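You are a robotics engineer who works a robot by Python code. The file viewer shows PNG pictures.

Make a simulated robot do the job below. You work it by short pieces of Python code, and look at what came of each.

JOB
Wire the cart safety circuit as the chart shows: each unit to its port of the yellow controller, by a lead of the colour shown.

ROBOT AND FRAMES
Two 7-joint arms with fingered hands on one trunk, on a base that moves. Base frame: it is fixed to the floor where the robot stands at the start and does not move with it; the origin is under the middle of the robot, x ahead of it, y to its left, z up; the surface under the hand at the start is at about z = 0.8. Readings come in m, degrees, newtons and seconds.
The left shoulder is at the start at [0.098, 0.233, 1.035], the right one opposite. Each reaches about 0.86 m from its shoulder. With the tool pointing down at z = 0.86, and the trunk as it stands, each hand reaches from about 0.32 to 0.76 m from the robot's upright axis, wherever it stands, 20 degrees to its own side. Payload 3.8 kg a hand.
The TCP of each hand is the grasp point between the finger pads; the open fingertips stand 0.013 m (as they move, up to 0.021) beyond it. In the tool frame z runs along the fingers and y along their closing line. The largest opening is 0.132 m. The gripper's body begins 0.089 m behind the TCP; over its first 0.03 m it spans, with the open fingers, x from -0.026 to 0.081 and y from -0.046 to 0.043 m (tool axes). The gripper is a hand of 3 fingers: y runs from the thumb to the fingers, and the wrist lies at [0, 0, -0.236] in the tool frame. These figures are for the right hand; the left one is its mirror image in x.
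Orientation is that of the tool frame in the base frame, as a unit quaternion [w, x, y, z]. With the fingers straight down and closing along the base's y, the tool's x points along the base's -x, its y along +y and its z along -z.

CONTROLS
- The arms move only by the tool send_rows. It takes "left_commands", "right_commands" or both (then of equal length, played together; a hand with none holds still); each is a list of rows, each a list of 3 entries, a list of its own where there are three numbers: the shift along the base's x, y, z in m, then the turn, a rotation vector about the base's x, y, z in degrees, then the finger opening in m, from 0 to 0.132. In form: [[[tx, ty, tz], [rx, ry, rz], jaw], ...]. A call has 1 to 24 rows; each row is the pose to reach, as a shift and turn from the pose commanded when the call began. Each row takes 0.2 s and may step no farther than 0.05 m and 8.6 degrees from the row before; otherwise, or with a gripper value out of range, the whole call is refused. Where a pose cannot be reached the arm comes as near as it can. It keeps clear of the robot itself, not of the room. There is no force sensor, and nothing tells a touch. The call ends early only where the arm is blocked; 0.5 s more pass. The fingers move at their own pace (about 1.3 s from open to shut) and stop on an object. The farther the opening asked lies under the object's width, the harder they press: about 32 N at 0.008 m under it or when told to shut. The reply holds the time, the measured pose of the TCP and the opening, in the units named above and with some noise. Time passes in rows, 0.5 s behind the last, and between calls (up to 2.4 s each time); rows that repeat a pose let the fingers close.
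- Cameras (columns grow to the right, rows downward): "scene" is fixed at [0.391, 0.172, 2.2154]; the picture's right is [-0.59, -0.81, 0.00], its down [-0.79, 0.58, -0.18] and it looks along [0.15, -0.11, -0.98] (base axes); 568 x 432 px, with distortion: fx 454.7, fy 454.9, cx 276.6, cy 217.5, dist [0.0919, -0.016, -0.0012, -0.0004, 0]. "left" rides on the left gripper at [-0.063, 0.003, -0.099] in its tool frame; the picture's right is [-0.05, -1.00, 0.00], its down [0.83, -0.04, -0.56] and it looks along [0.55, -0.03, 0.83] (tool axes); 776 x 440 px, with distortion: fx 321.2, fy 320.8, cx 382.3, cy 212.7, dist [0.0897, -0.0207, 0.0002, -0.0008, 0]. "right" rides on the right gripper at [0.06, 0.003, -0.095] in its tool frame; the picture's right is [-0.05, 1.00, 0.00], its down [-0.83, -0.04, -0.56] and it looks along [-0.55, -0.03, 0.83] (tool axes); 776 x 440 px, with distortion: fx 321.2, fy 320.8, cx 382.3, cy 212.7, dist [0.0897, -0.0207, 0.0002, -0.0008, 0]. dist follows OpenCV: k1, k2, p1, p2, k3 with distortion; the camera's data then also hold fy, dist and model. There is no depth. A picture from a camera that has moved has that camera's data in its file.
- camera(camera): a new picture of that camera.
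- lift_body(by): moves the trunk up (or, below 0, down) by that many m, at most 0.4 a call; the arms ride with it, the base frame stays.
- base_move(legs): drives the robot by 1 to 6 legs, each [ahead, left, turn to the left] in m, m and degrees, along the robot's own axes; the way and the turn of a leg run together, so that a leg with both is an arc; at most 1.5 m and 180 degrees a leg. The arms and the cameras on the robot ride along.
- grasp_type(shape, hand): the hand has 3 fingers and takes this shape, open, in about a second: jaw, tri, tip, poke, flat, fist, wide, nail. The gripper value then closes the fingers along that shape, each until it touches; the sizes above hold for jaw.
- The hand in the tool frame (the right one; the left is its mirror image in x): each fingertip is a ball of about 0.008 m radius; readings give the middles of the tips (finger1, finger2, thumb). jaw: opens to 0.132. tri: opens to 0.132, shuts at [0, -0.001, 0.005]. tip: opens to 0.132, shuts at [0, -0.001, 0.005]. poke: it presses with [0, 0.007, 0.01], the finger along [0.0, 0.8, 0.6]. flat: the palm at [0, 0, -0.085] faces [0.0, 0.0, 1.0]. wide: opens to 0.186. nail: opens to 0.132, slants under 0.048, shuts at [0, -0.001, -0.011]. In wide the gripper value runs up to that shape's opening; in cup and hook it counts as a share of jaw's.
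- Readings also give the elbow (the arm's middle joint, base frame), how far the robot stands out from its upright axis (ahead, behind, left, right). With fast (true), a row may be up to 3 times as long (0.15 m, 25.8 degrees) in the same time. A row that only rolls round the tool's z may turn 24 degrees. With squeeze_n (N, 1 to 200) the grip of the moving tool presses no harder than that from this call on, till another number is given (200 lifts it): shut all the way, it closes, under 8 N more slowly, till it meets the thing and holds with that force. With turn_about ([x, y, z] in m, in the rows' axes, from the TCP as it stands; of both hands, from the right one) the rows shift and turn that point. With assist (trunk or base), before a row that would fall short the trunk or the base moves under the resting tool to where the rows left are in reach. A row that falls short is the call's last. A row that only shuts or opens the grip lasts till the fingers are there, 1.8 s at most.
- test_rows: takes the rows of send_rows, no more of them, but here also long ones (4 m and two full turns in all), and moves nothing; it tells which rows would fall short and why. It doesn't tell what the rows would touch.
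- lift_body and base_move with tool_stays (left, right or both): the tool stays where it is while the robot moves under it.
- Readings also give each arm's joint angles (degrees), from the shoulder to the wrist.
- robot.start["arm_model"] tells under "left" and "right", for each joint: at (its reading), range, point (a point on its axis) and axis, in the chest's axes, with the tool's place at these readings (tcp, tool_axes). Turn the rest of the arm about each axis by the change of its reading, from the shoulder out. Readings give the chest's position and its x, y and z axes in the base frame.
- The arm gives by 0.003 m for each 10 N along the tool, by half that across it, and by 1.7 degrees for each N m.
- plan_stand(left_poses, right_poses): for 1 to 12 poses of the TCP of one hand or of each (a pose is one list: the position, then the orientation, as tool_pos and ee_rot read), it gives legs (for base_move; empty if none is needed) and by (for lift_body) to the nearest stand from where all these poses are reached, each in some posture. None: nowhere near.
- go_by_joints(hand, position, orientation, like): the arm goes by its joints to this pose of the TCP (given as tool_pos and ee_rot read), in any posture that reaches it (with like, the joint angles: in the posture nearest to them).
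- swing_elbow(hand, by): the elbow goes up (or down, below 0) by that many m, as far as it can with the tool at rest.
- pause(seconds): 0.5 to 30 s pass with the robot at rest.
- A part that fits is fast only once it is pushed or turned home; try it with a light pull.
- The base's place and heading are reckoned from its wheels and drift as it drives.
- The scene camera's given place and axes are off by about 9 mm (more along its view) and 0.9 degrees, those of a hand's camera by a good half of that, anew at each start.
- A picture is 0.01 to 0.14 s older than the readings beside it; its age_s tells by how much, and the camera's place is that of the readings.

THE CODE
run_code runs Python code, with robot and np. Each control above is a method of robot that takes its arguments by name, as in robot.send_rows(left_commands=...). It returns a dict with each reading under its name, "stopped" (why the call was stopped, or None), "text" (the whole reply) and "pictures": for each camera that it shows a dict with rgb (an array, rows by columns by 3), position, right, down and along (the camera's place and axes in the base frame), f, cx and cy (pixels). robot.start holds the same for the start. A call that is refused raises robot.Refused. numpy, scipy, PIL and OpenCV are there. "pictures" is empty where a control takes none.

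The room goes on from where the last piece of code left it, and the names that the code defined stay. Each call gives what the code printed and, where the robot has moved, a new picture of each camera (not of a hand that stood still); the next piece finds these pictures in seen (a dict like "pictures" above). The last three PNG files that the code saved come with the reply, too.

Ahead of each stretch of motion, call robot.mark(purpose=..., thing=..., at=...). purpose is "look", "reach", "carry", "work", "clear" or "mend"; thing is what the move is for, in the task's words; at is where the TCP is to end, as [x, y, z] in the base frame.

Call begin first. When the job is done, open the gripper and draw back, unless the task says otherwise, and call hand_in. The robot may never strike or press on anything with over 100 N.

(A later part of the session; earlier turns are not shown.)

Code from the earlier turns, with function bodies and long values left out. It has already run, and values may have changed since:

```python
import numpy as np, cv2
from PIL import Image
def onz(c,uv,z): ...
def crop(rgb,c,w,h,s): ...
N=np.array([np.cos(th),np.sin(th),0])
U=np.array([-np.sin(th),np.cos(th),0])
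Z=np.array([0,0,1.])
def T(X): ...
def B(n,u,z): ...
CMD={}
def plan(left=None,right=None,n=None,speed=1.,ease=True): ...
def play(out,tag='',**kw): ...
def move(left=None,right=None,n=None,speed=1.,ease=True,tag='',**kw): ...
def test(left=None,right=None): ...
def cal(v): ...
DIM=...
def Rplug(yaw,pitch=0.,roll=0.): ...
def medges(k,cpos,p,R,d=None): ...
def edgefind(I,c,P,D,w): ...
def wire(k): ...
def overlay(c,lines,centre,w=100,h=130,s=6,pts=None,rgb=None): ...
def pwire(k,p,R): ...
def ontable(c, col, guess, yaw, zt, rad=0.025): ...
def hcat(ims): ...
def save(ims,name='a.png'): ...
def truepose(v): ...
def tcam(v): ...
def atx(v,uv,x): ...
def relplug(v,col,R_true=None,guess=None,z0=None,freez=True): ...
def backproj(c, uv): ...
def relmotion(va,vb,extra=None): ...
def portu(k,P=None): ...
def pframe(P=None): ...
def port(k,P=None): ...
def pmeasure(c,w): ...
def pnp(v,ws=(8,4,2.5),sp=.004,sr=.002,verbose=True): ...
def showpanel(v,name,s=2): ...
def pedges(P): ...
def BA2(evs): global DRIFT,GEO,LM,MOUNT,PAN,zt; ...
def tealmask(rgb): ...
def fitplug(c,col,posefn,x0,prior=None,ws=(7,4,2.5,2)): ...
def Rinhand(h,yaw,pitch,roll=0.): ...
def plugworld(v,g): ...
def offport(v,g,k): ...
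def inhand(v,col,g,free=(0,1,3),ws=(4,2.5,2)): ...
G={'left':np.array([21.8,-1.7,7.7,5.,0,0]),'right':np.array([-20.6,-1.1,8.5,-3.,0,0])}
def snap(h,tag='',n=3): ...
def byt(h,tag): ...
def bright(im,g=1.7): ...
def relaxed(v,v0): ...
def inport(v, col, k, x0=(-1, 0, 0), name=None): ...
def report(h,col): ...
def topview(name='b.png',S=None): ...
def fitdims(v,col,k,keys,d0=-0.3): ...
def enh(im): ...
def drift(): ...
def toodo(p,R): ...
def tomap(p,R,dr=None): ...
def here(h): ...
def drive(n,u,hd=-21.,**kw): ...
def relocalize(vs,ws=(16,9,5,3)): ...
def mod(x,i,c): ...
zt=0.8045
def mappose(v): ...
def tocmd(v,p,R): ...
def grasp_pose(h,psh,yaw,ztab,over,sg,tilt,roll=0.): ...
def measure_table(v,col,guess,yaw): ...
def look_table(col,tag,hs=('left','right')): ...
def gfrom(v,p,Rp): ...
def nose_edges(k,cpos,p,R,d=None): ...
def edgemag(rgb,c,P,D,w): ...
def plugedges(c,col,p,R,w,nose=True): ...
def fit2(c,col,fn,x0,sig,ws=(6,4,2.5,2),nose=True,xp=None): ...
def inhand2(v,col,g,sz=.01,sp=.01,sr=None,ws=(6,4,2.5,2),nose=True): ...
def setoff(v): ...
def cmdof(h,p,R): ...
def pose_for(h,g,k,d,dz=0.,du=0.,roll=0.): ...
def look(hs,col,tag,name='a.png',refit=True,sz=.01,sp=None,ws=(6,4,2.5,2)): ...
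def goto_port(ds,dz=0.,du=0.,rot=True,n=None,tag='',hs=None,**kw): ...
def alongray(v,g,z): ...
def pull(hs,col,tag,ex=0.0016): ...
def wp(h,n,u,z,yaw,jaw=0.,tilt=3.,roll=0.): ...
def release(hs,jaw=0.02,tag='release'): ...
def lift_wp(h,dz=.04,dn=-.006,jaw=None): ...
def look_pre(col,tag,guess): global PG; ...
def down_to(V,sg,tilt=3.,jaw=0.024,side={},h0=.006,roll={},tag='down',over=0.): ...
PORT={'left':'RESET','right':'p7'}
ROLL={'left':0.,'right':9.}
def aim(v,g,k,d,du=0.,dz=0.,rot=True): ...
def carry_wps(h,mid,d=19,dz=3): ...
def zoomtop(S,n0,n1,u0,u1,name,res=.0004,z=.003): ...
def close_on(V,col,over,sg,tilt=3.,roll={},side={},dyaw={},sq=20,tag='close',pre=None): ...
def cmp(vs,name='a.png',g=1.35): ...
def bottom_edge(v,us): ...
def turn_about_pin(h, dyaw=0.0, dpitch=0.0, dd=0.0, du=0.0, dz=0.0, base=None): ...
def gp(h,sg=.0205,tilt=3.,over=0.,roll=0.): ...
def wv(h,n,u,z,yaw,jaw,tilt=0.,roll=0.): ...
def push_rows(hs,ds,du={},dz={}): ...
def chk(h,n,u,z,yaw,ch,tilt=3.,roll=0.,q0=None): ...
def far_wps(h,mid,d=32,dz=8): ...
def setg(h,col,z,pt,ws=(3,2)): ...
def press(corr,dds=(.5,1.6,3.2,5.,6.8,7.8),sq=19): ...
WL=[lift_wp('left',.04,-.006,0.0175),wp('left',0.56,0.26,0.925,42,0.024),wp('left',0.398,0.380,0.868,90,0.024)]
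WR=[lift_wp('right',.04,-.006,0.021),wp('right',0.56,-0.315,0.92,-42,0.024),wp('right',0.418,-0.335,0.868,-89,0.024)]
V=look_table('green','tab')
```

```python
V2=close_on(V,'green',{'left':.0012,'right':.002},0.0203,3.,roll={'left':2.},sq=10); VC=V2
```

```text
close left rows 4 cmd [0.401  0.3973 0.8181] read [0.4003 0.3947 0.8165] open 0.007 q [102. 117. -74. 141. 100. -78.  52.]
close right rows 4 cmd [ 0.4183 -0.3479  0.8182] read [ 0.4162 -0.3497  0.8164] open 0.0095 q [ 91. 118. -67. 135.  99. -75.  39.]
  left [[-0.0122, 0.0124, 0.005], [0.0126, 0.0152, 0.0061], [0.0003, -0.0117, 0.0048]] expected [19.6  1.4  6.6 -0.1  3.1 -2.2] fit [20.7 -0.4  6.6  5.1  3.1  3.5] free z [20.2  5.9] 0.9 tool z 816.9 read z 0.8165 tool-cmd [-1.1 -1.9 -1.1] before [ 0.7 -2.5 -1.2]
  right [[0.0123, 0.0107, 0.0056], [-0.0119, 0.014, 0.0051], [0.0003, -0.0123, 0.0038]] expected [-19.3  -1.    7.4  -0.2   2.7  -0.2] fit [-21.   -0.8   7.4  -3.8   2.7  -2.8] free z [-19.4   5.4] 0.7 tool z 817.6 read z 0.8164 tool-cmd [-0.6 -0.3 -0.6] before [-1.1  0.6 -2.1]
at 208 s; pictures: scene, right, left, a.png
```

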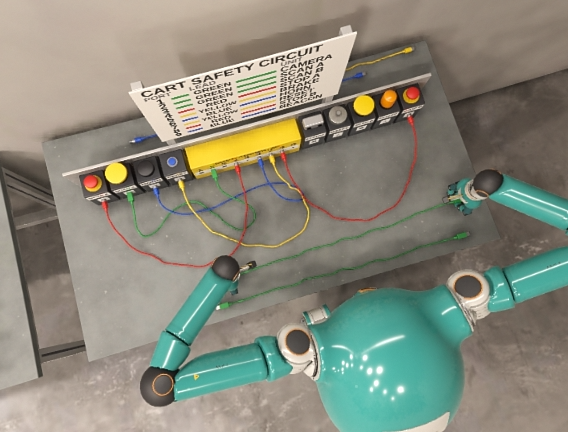

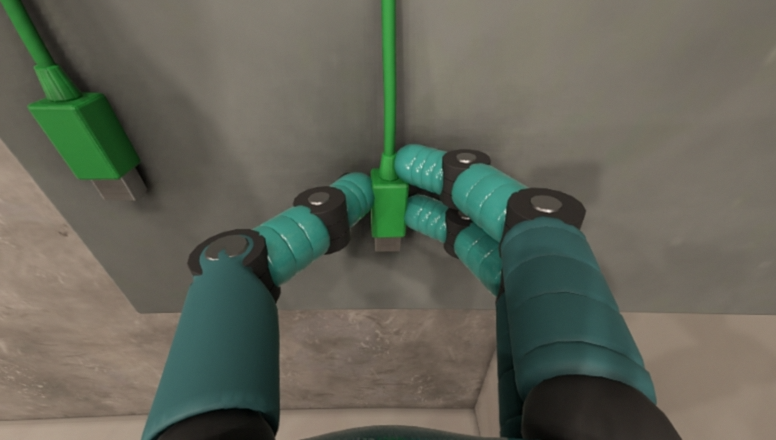

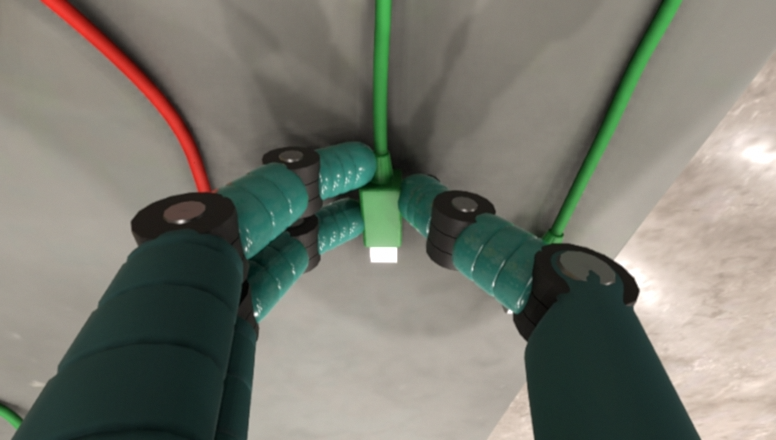

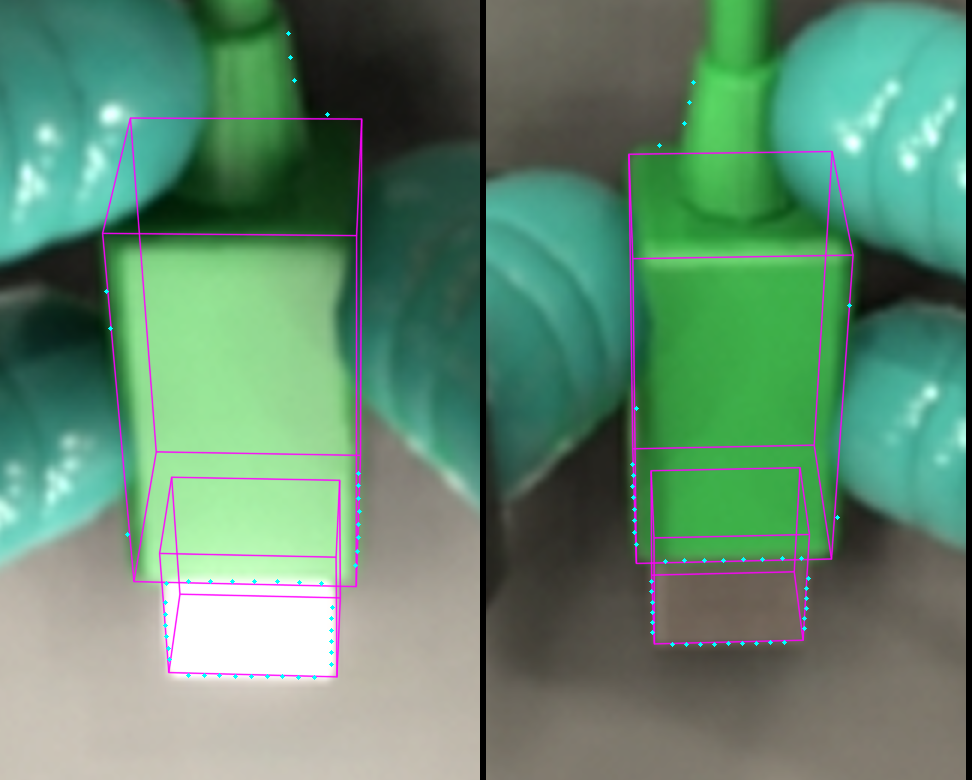

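```python
G['right']=alongray(V2['right'],G['right'],6.6); G['left']=alongray(V2['left'],G['left'],6.4)
PORT.update(left='p3',right='SCANB'); ROLL.update(left=0.,right=0.)
WL=[(CMD['left'][0]+Z*.03-U*.003+N*.004,CMD['left'][1],0.)]+carry_wps('left',[(0.45,0.385,0.905,70),(0.57,0.33,0.92,26)],d=24,dz=5)
WR=[(CMD['right'][0]+Z*.03+U*.003+N*.004,CMD['right'][1],0.)]+carry_wps('right',[(0.46,-0.305,0.905,-70),(0.565,-0.20,0.92,-26)],d=22,dz=3)
robot.mark(purpose='carry',thing='green lead to port 3 and SCAN B',at=[float(x) for x in WR[-1][0]])
A=plan(WL,WR,speed=.8); print([round(float(np.linalg.norm(a[0]-b[0])),3) for a,b in zip(A['left'],A['right'])])
r=play(A,'carry'); print(r['left_fingertips'],r['right_fingertips'])
V={}
look(('left','right'),'green','carry',sp=.01)
```

```text
[0.742, 0.734, 0.722, 0.709, 0.694, 0.677, 0.656, 0.633, 0.608, 0.584, 0.561, 0.541, 0.523, 0.505, 0.487, 0.472, 0.459, 0.451, 0.452]
carry left rows 19 cmd [0.6894 0.3141 0.8661] read [0.6895 0.3131 0.8637] open 0.0074 q [112.  71. -69.  80.  97. -90. -60.]
carry right rows 19 cmd [ 0.6814 -0.1377  0.8652] read [ 0.6796 -0.1394  0.8612] open 0.009 q [109.  58. -60.  82.  88. -96. -45.]
[[-0.0122, 0.0124, 0.005], [0.0116, 0.0136, 0.0053], [0.0003, -0.011, 0.0044]] [[0.0123, 0.0107, 0.0056], [-0.0119, 0.014, 0.0051], [0.0003, -0.0123, 0.0038]]
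   left 60 g [20.9 -0.4  6.4  5.1  3.1  3.2] res 0.18 OFF PORT [-24.1   0.4   4.5  -0.3   0.   -0.3] | free z,pitch [6.  6.5] [0.7 0.9] | tool-cmd [ 0.4 -2.  -1.6]
   right 177 g [-20.6  -1.    6.6  -4.5   2.7  -5.8] res 0.23 OFF PORT [-21.8  -1.7   3.3  -0.5   0.1  -3.1] | free z,pitch [6.3 6.7] [0.8 0.9] | tool-cmd [-1.2 -1.  -1.9]
at 213 s; pictures: scene, right, left, a.png
```

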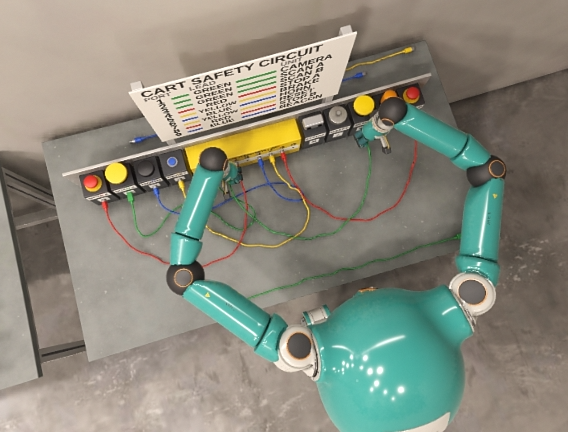

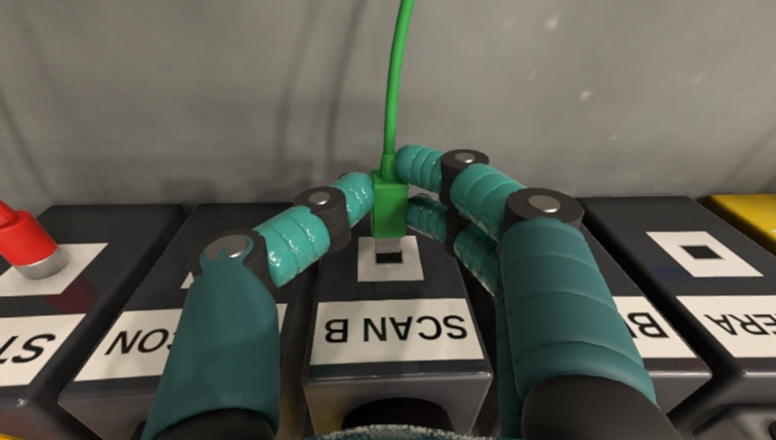

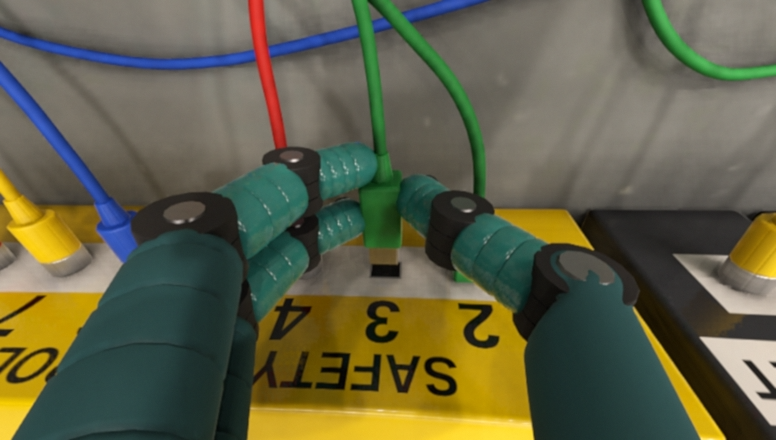

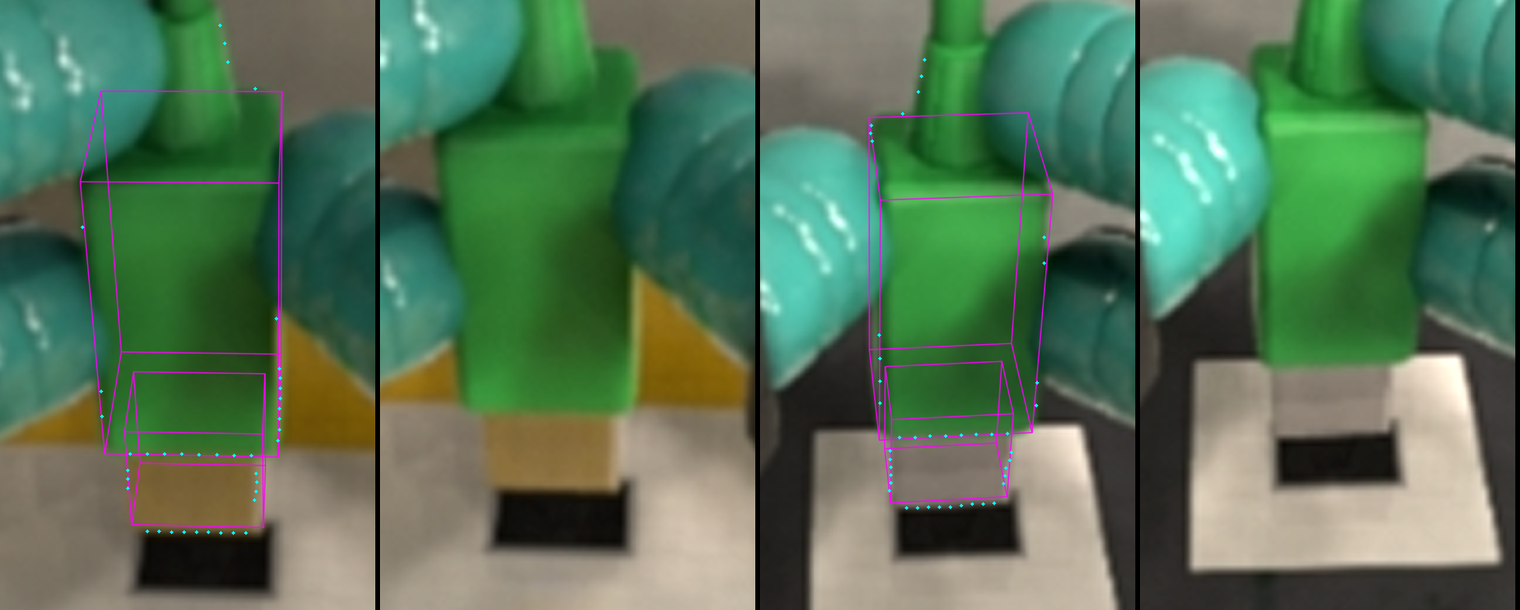

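```python
G['left'][4]=4.0; G['right'][4]=3.7
for h in G:
    g,im,info=inhand2(V[h],'green',G[h],ws=(3,2)); print(g.round(1)); G[h]=g
G['right'][5]=-4.3; G['right'][1]=-0.7; G['right'][3]=-4.2
robot.mark(purpose='work',thing='green lead plugs into port 3 and SCAN B',at=[float(x) for x in aim(V['right'],G['right'],'SCANB',0)[0]])
goto_port([17,12.8],dz={'left':.3,'right':.3},n=2,tag='mouth')
look(('left','right'),'green','mouth',sp=.01)
cmp([V['left'],V['right']],'b.png')
```

```text
[21.1 -0.4  6.4  5.1  4.   3.4]
[-20.7  -1.    6.6  -4.5   3.7  -5.9]
mouth left rows 2 cmd [0.7006 0.3133 0.8622] read [0.6999 0.3109 0.8606] open 0.0074 q [112.  68. -70.  76.  97. -91. -62.]
mouth right rows 2 cmd [ 0.6904 -0.1367  0.8626] read [ 0.6895 -0.1381  0.8591] open 0.009 q [110.  56. -59.  77.  89. -96. -48.]
{'left': [[-0.0122, 0.0124, 0.005], [0.0116, 0.0136, 0.0053], [0.0003, -0.011, 0.0044]], 'right': [[0.0123, 0.0107, 0.0056], [-0.0119, 0.014, 0.0051], [0.0003, -0.0123, 0.0038]]}
   left 43 g [21.  -0.5  6.4  5.6  4.   2.3] res 0.29 OFF PORT [-14.9  -1.2   2.    0.5   0.2  -1.1] | free z,pitch [6.4 6. ] [0.6 0.9] | tool-cmd [-1.8 -3.2 -0. ]
   right 164 g [-20.7  -0.8   6.6  -4.    3.7  -4.7] res 0.18 OFF PORT [-12.4  -0.    0.8  -0.1  -0.   -0.6] | free z,pitch [ 6.5 11.1] [1.  1.3] | tool-cmd [-0.7 -0.8 -1.3]
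at 213 s; pictures: scene, right, left, a.png, b.png
```

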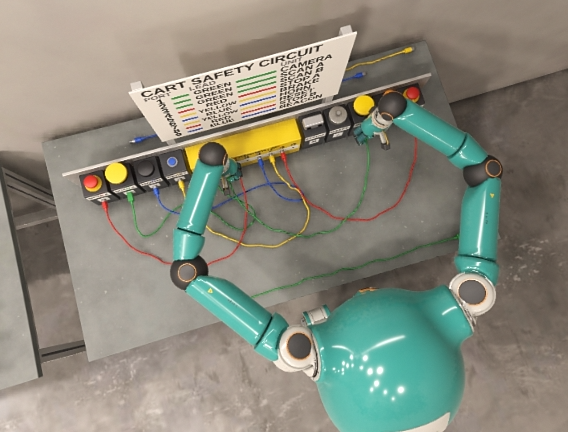

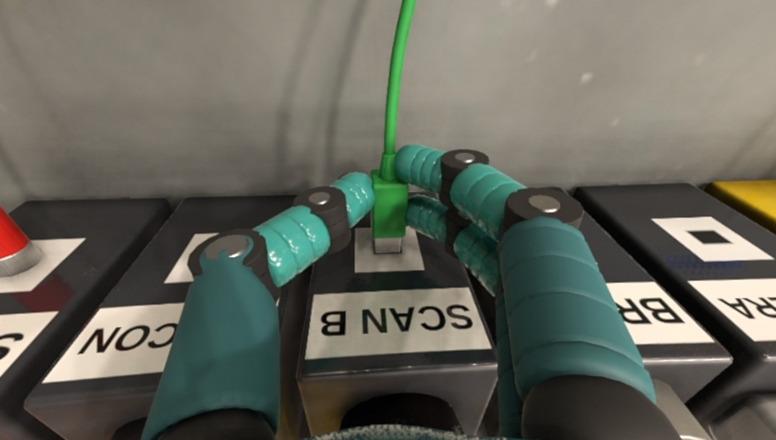

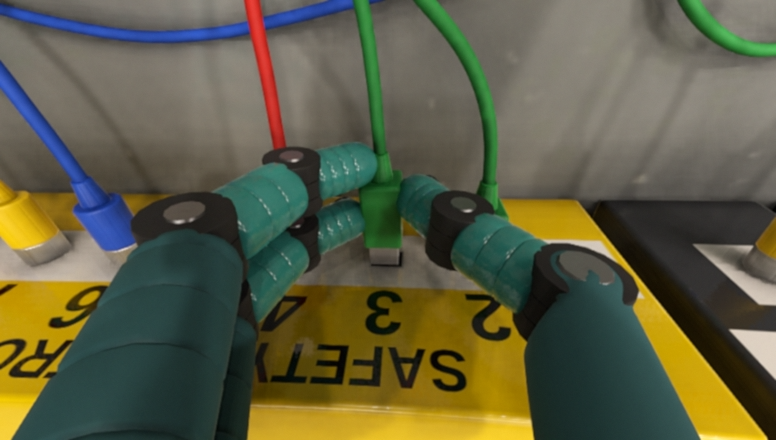

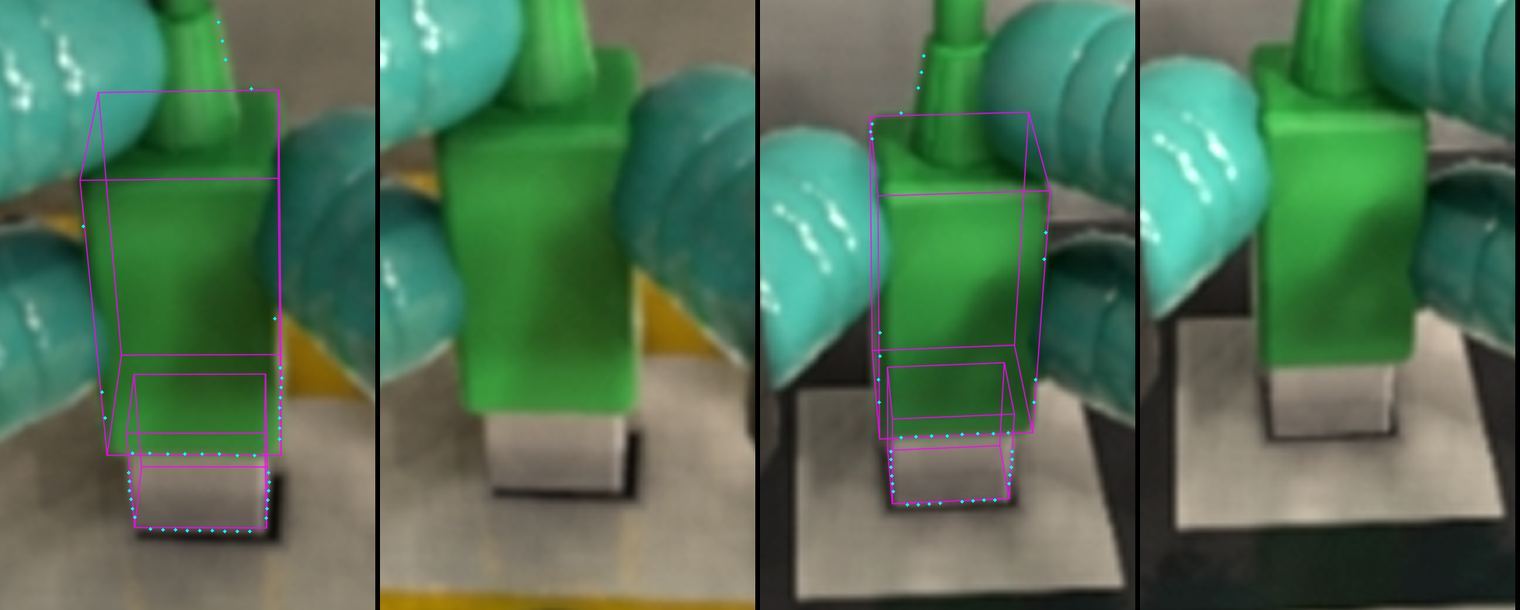

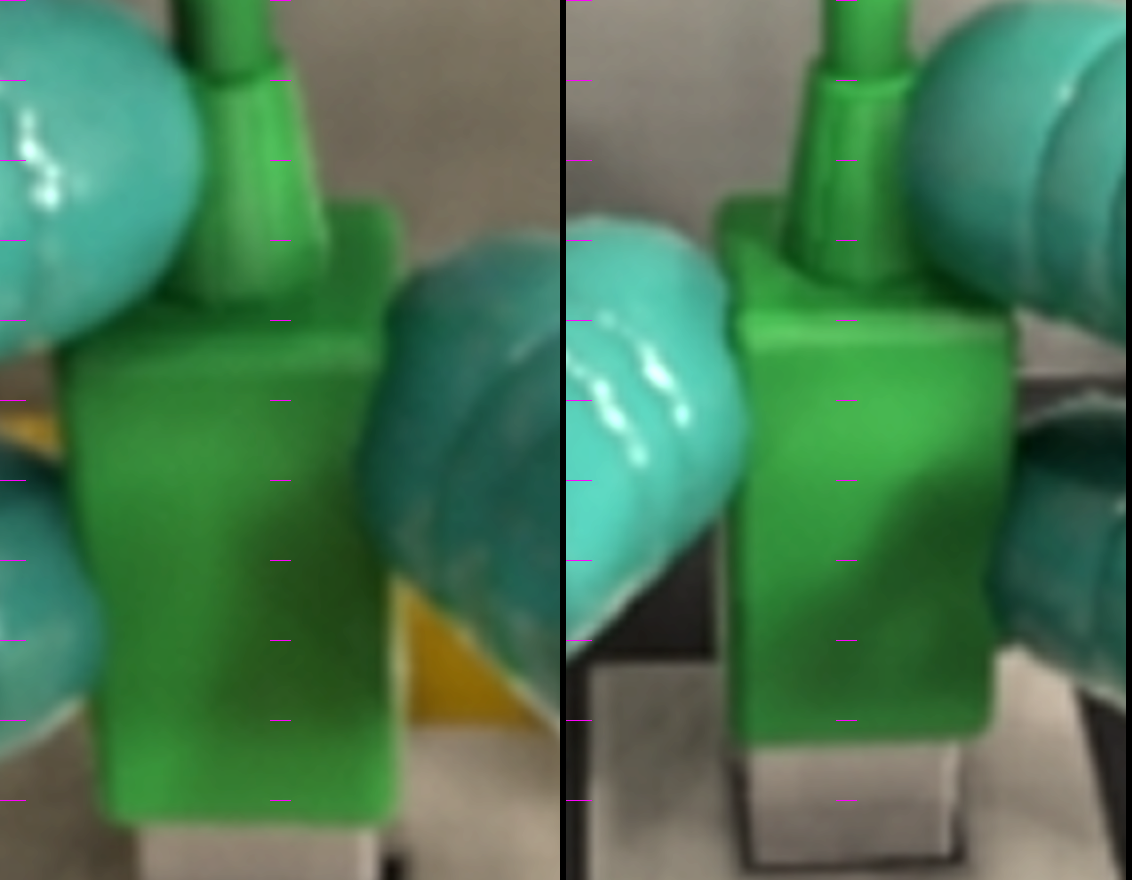

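```python
v=V['left']; c=tcam(v)
def backx(c,px,x):
    d=onz(c,px,0.)[0]-c['position']; return c['position']+d*(x-c['position'][0])/d[0]
for nm,px,x in (('thumb j1',(463.5,205),-.0105),('thumb j2',(587,266),-.0125),('fing j1',(291,156),-.0225),('fing j2',(183,212),-.0245)):
    for dx in (-.0015,0,.0015): print(nm,(backx(c,px,x+dx)*1e3).round(1),end=' ')
    print()
pt,Rt=mappose(v); o,Rp=pframe()
nb=port('p2'); k=DIM['box']
for nm,off in (('rear top corner',[-0.0267,-.0072,.0068]),('front top corner',[0,-.0072,.0068])): print(nm,(Rt.T@(nb+Rp@np.array(off)-pt)*1e3).round(1))
print('rca axis',(Rt.T@(port('p4')+Rp@np.array([-.028,0,0])-pt)*1e3).round(1))
im=bright(v['rgb'],1.5).copy(); cm=cal(v)
Image.fromarray(overlay(cm,pwire('box',nb,Rp),(470,230),w=200,h=150,s=6,rgb=im)).save('a.png')
```

```text
thumb j1 [-12.  -21.  -20.5] thumb j1 [-10.5 -21.8 -18. ] thumb j1 [ -9.  -22.7 -15.5] 
thumb j2 [-14.  -40.7 -46. ] thumb j2 [-12.5 -42.3 -44.3] thumb j2 [-11.  -43.8 -42.5] 
fing j1 [-24.   25.9 -20.2] fing j1 [-22.5  26.9 -16.9] fing j1 [-21.   27.8 -13.6] 
fing j2 [-26.   36.6 -50.4] fing j2 [-24.5  38.1 -48.3] fing j2 [-23.   39.6 -46.1] 
rear top corner [  6.8 -29.9  -1. ]
front top corner [ 33.4 -32.3  -0. ]
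rca axis [11.  36.  10.4]
at 213 s; pictures: a.png
```

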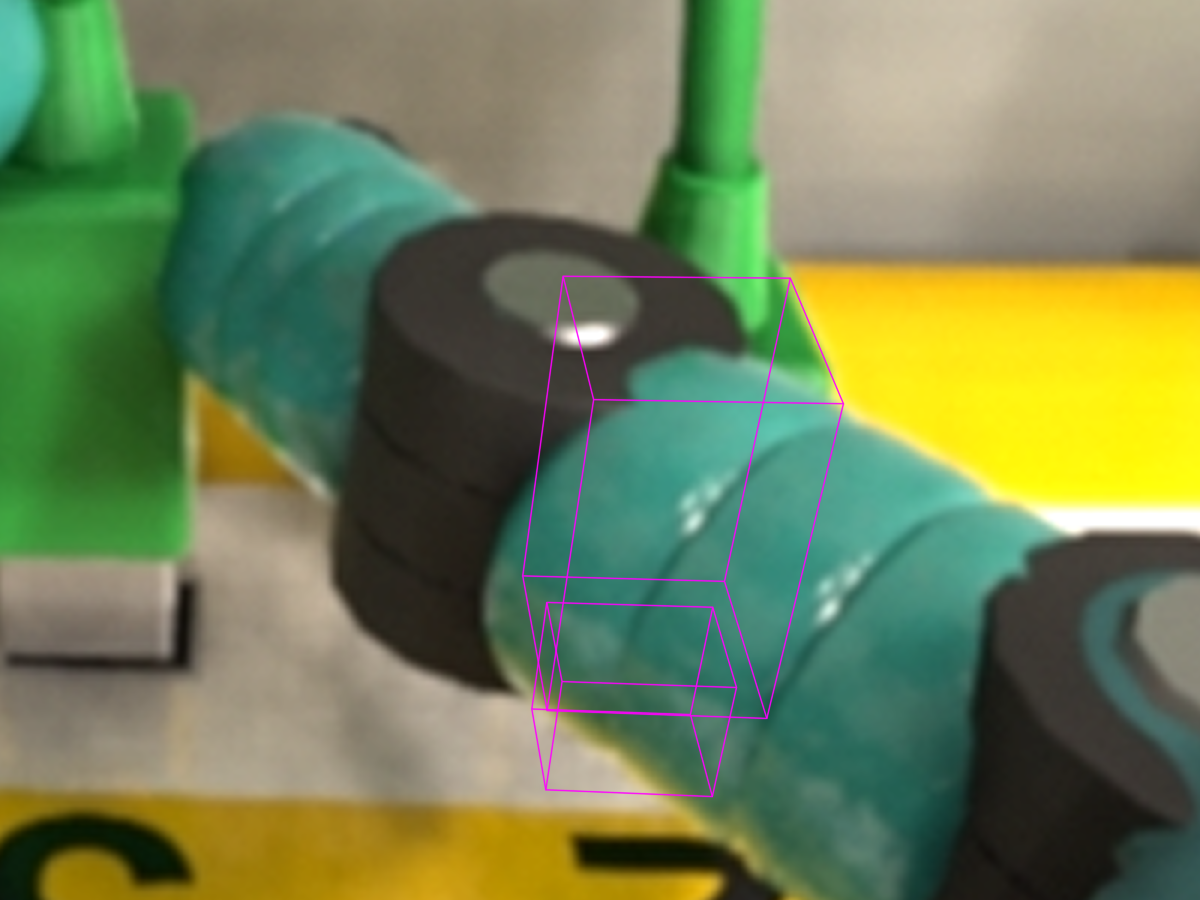

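```python
G['left'][5]=3.2; G['left'][1]=-.4; G['left'][3]=5.2
NEU=dict(V)
W={'left':push_rows(('left',),(13,11.8),dz={'left':.1})['left'],'right':push_rows(('right',),(11.3,9.),dz={'right':.3})['right']}
r=play(W,'mouth2')
look(('left','right'),'green','mouth2',sp=.01)
```

```text
mouth2 left rows 2 cmd [0.7038 0.3145 0.8603] read [0.7024 0.314  0.8598] open 0.0073 q [112.  68. -70.  75.  96. -91. -62.]
mouth2 right rows 2 cmd [ 0.6938 -0.1368  0.8621] read [ 0.6918 -0.1376  0.8584] open 0.0091 q [110.  56. -60.  76.  89. -96. -48.]
   left 44 g [21.3 -0.5  6.4  5.5  4.   3.8] res 0.18 OFF PORT [-12.4  -0.5   1.    0.4   0.2   0.4] | free z,pitch [5.5 6.8] [0.6 0.8] | tool-cmd [-2.7 -3.8  0.9]
   right 166 g [-20.2  -0.4   6.6  -3.7   3.7  -1.4] res 0.29 OFF PORT [-10.6   0.3   0.9   0.2  -0.    2.7] | free z,pitch [7.1 2. ] [0.9 1. ] | tool-cmd [-1.7 -0.8 -0.7]
at 214 s; pictures: scene, a.png
```

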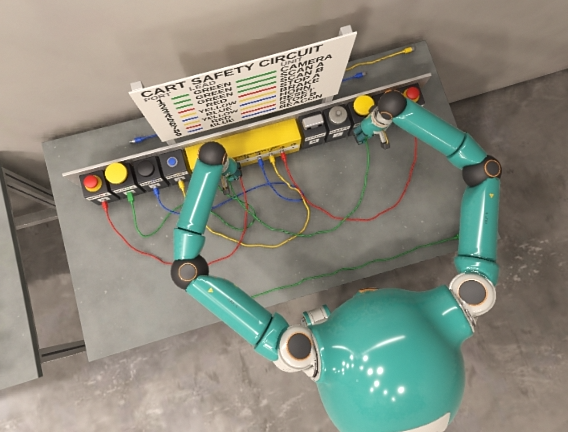

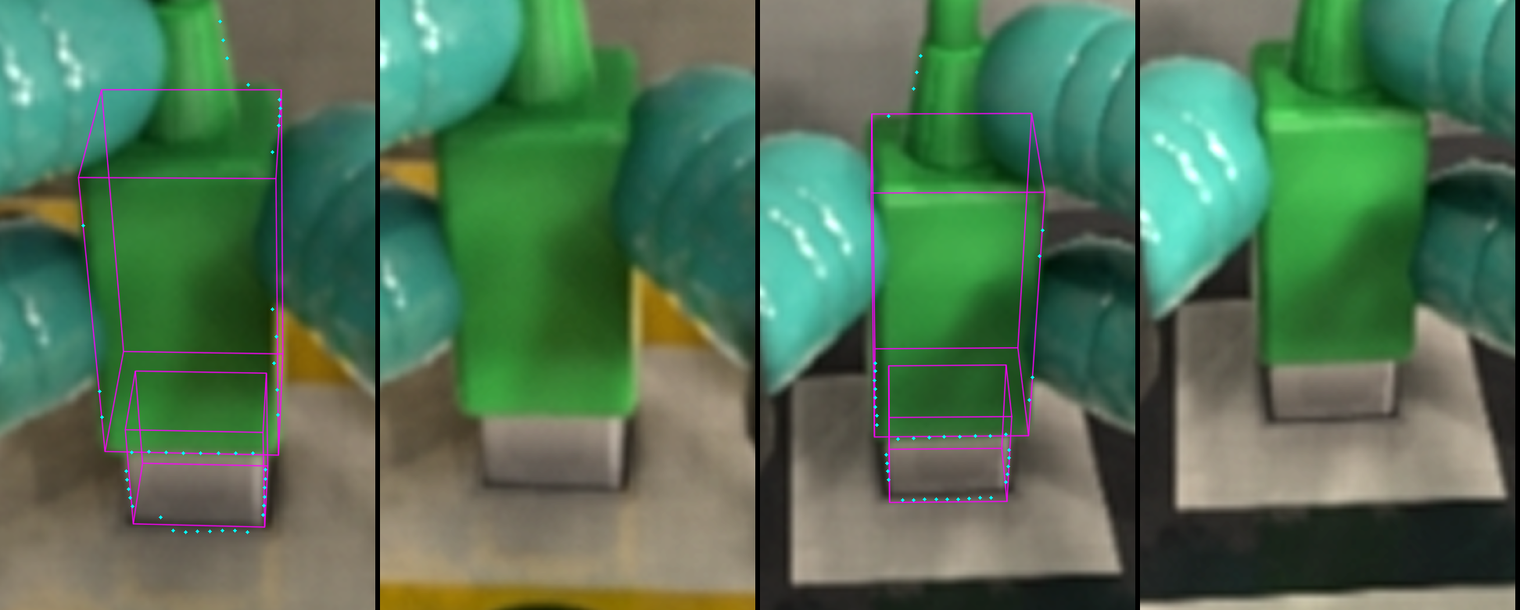

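```python
G['right'][[1,5]]=[-.7,-4.3]
for h,z in (('left',7.3),('right',7.4)): G[h]=alongray(V[h],G[h],z)
W={'left':[turn_about_pin('left',0,0,dd,du=.3,dz=.3) for dd in (2,4.5,6.5)],'right':[turn_about_pin('right',0,0,dd,dz=.2) for dd in (2,4,5.5)]}
r=play(W,'in',squeeze_n=13); print(r['left_fingertips'],r['right_fingertips'])
def lookb(hs,tag,refit=True):
    ims=[]
    for h in hs:
        v=snap(h,tag); v['dp']=np.zeros(6); pnp(v,ws=(8,4,2.5),verbose=False); g,im,info=inhand2(v,'green',G[h],sr=1.5,ws=(4,2.5,2),nose=False)
        print('  ',h,len(v['pe'][0]),'g',g.round(1),'res %.2f'%info['rms'],'OFF PORT',offport(v,g,PORT[h]).round(1),'| tool-cmd',(T(truepose(v)[0]-v['cmd'][0])*1e3).round(1))
        if refit: G[h]=g
        v['g']=g; V[h]=v; ims+=[im,bright(crop(v['rgb'],(387,225),80,130,6),1.4)]
    Image.fromarray(hcat(ims)).resize((int(len(ims)*380),610),Image.LANCZOS).save('a.png')
lookb(('left','right'),'in')
```

```text
in left rows 3 cmd [0.7103 0.3147 0.8606] read [0.7058 0.3133 0.8595] open 0.0059 q [112.  67. -70.  73.  96. -92. -64.]
in right rows 3 cmd [ 0.6993 -0.1369  0.8623] read [ 0.6953 -0.1376  0.8594] open 0.0091 q [110.  55. -60.  74.  88. -97. -49.]
[[-0.0122, 0.0124, 0.005], [0.0121, 0.0148, 0.0057], [0.0003, -0.011, 0.0044]] [[0.0123, 0.0107, 0.0056], [-0.0129, 0.0129, 0.0048], [0.0003, -0.0123, 0.0038]]
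   left 46 g [21.4  0.   7.3  5.1  4.   3.1] res 0.09 OFF PORT [-8.  -0.   0.9 -0.1 -0.  -0.4] | tool-cmd [-4.7 -2.9  1.4]
   right 166 g [-20.4  -0.5   7.4  -3.2   3.7  -3.3] res 0.15 OFF PORT [-6.4  0.7  1.   0.7 -0.1  0.8] | tool-cmd [-3.3 -0.4  0. ]
at 215 s; pictures: scene, right, left, a.png
```

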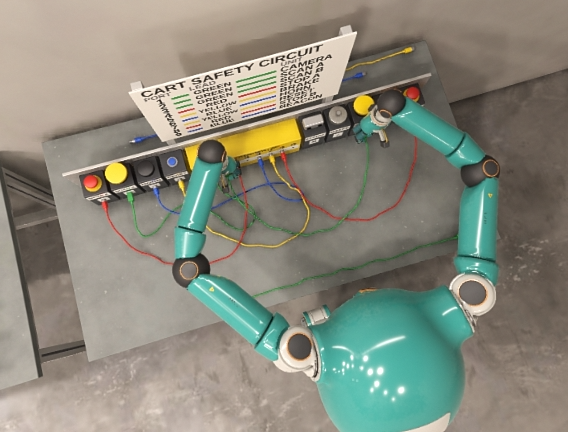

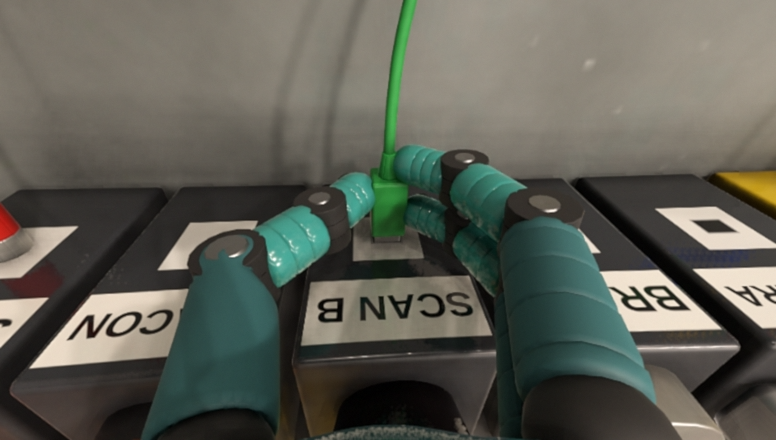

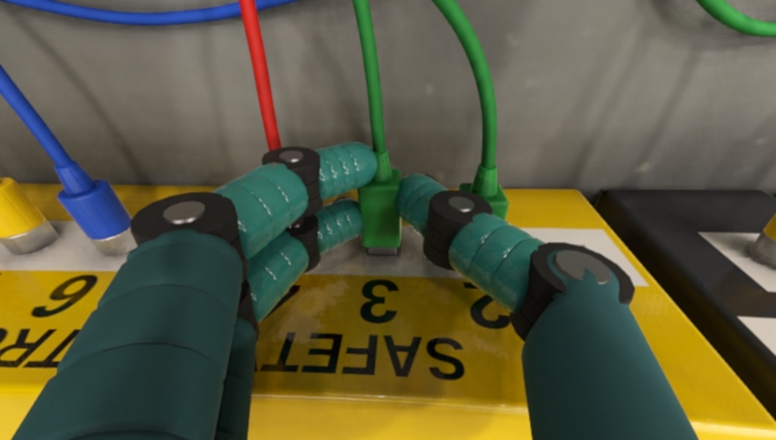

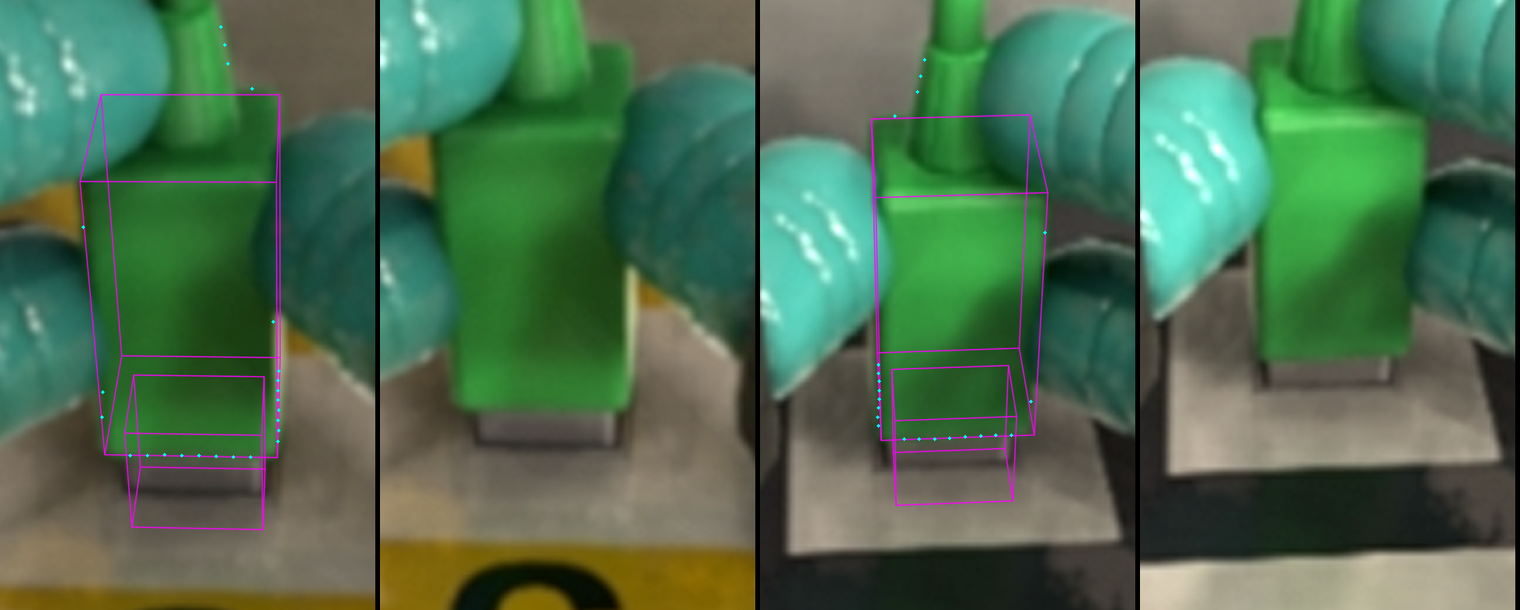

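```python
W={'left':[turn_about_pin('left',0,-.8*k,dd,du=0.,dz=.6*k) for dd,k in ((1.2,.5),(3.2,1),(5.4,1),(7.4,1),(8.8,1))],
   'right':[turn_about_pin('right',-.4*k,-.5*k,dd,du=-.3*k,dz=.6*k) for dd,k in ((1.2,.5),(3,1),(4.8,1),(6.6,1),(8.,1))]}
r=play(W,'press',squeeze_n=17); print(r['left_fingertips'],r['right_fingertips'])
lookb(('left','right'),'press')
```

```text
press left rows 5 cmd [0.7192 0.3145 0.8616] read [0.7115 0.3132 0.8602] open 0.0065 q [113.  65. -70.  68.  97. -93. -66.]
press right rows 5 cmd [ 0.7073 -0.1372  0.8631] read [ 0.7013 -0.1373  0.8607] open 0.0091 q [111.  53. -60.  71.  89. -97. -51.]
[[-0.0122, 0.0124, 0.005], [0.0121, 0.0148, 0.0057], [0.0003, -0.011, 0.0044]] [[0.0123, 0.0107, 0.0056], [-0.0129, 0.0129, 0.0048], [0.0003, -0.0123, 0.0038]]
   left 53 g [21.   0.3  7.3  4.9  4.   3.7] res 0.11 OFF PORT [-1.9  0.6  1.3 -0.6 -1.2 -0.1] | tool-cmd [-7.  -2.1  1.2]
   right 161 g [-20.   -0.6   7.4  -3.3   3.7  -2.7] res 0.13 OFF PORT [-1.   0.6  1.1  0.6 -0.9  1.6] | tool-cmd [-5.4 -0.3 -0.5]
at 216 s; pictures: scene, right, left, a.png
```

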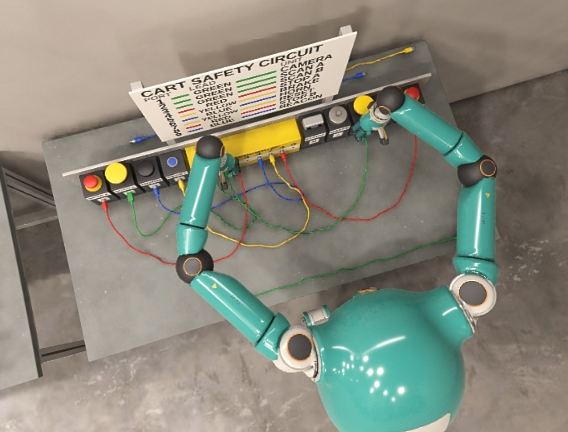

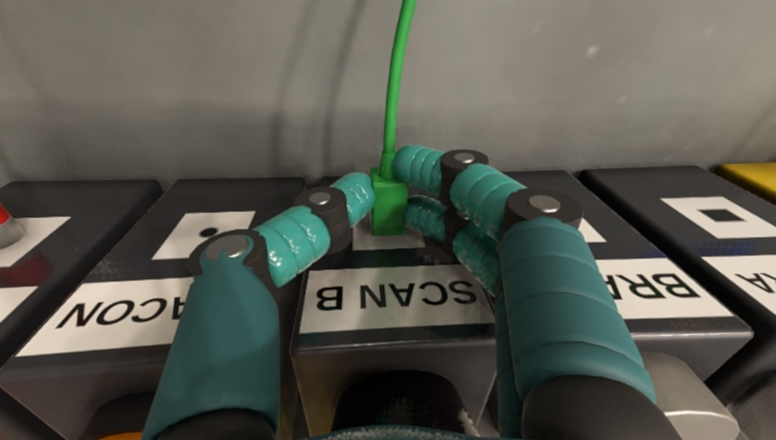

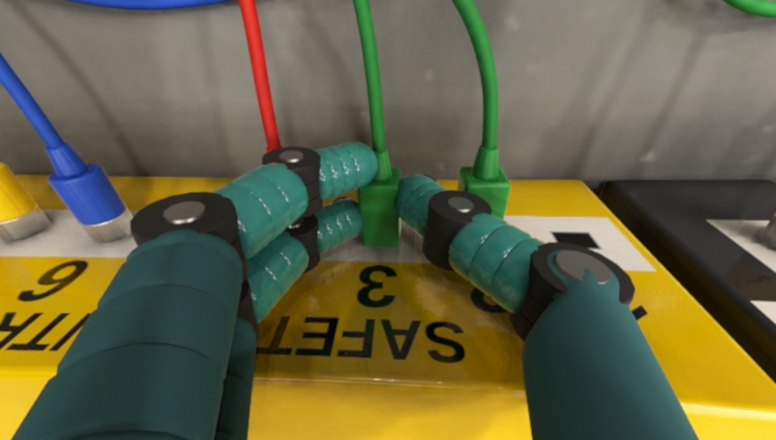

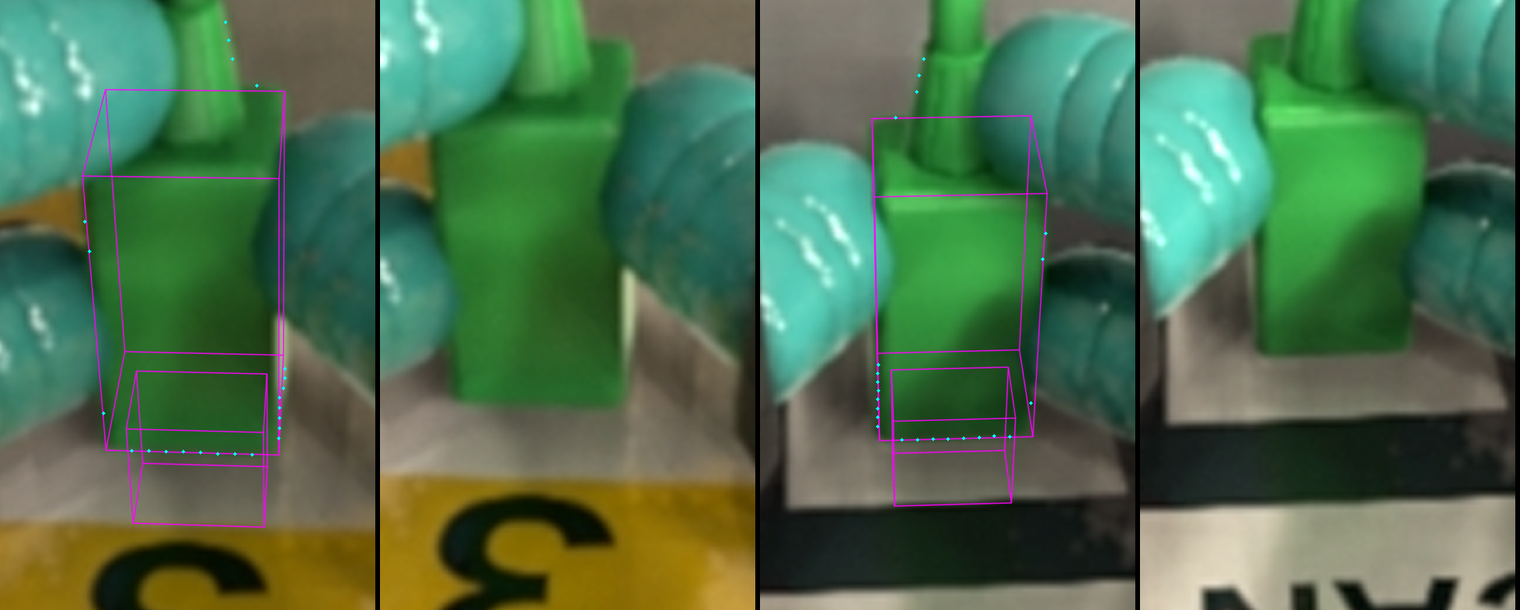

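```python
W={'left':[turn_about_pin('left',0,0,dd) for dd in (1.2,2.4)],'right':[turn_about_pin('right',0,0,dd) for dd in (.8,1.5)]}
r=play(W,'press')
lookb(('left','right'),'press')
```

```text
press left rows 2 cmd [0.7216 0.3145 0.8616] read [0.7119 0.3134 0.8602] open 0.0065 q [113.  65. -70.  67.  97. -94. -66.]
press right rows 2 cmd [ 0.7088 -0.1372  0.8631] read [ 0.7015 -0.1373  0.8607] open 0.0091 q [111.  53. -60.  70.  88. -97. -51.]
   left 50 g [20.8  0.3  7.3  4.8  4.   4. ] res 0.15 OFF PORT [-1.7  0.3  1.3 -0.7 -1.5  0.2] | tool-cmd [-9.  -2.2  1.3]
   right 163 g [-19.9  -0.5   7.4  -3.4   3.7  -2.3] res 0.14 OFF PORT [-0.8  0.7  1.   0.6 -1.   1.9] | tool-cmd [-6.7 -0.2 -0.5]
at 217 s; pictures: scene, a.png
```

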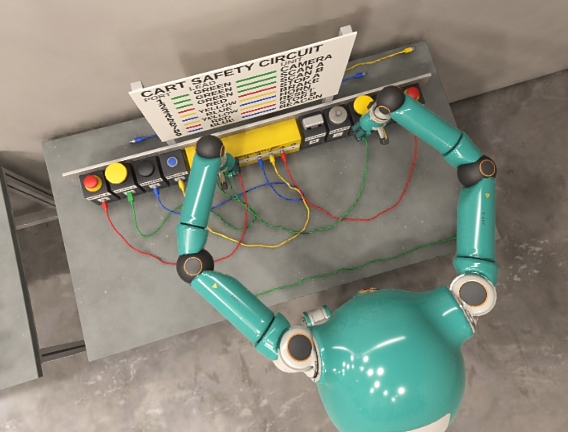

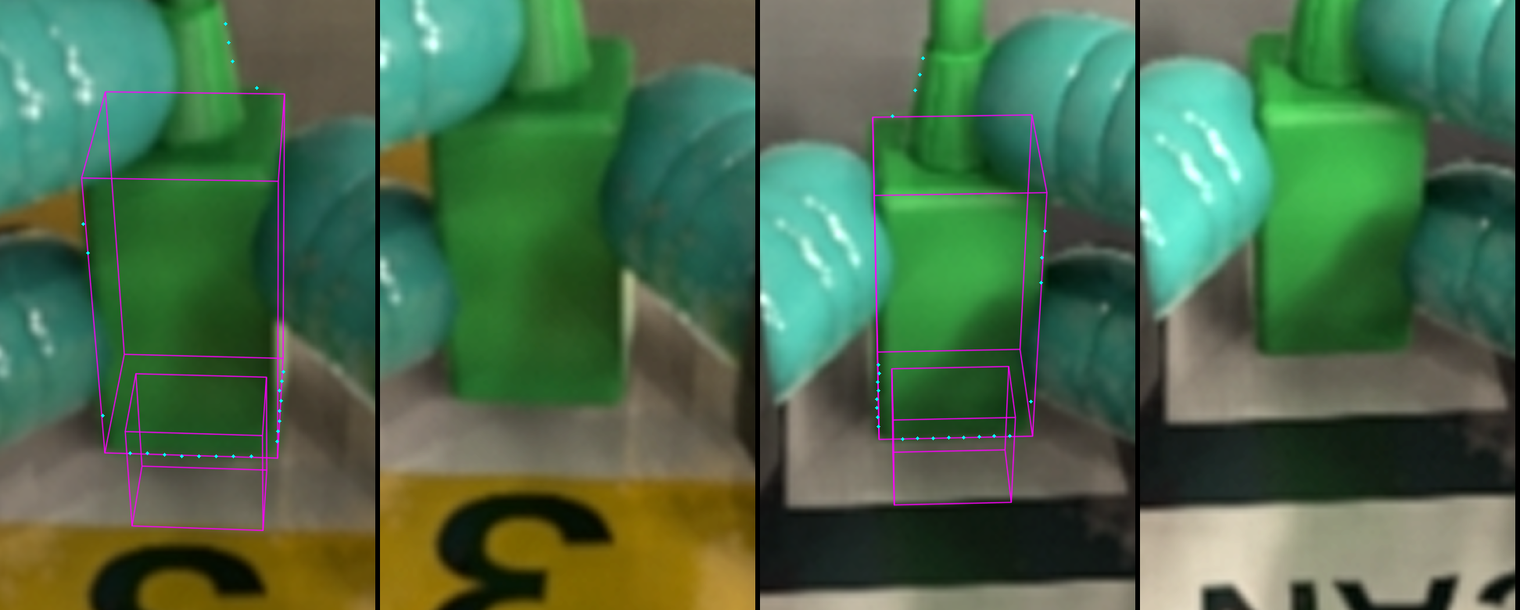

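```python
def pullb(hs,ex=0.0018):
    f_=pframe()[1][:,0]; W={}
    for h in hs:
        vr2=relaxed(V[h],NEU[h]); W[h]=[(vr2['cmd'][0]-f_*ex,CMD[h][1],0.)]
    move(left=W.get('left'),right=W.get('right'),n=2,tag='pull'); lookb(hs,'pull',refit=False)
    for h in hs: print('   pull',h,(T(truepose(V[h])[0]-V[h]['cmd'][0]-(truepose(NEU[h])[0]-NEU[h]['cmd'][0]))*1e3).round(1))
pullb(('left','right'),.0024)
v=V['left']; cm=cal(v); o,Rp=pframe()
Image.fromarray(overlay(cm,pwire('box',port('p2'),Rp)+pwire('box',port('p3'),Rp),(435,205),w=180,h=130,s=7,rgb=bright(v['rgb'],1.4))).save('b.png')
```

```text
pull left rows 2 cmd [0.7119 0.3156 0.863 ] read [0.7117 0.3144 0.8618] open 0.0061 q [113.  66. -69.  70.  96. -93. -65.]
pull right rows 2 cmd [ 0.7005 -0.1366  0.8639] read [ 0.7017 -0.1376  0.8601] open 0.0091 q [110.  54. -59.  73.  88. -97. -50.]
   left 53 g [21.4  0.6  7.3  4.3  4.   3.6] res 0.11 OFF PORT [-2.4  0.6  2.  -1.1 -0.7 -0.5] | tool-cmd [-0.7 -2.7  0.3]
   right 164 g [-20.6  -0.6   7.4  -2.9   3.7  -3.5] res 0.18 OFF PORT [-0.8  0.3  1.2  0.8 -0.6  0.9] | tool-cmd [ 0.9 -1.1 -1.3]
   pull left [1.1 0.5 0.4]
   pull right [ 1.6 -0.3  0. ]
at 218 s; pictures: scene, a.png, b.png
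```

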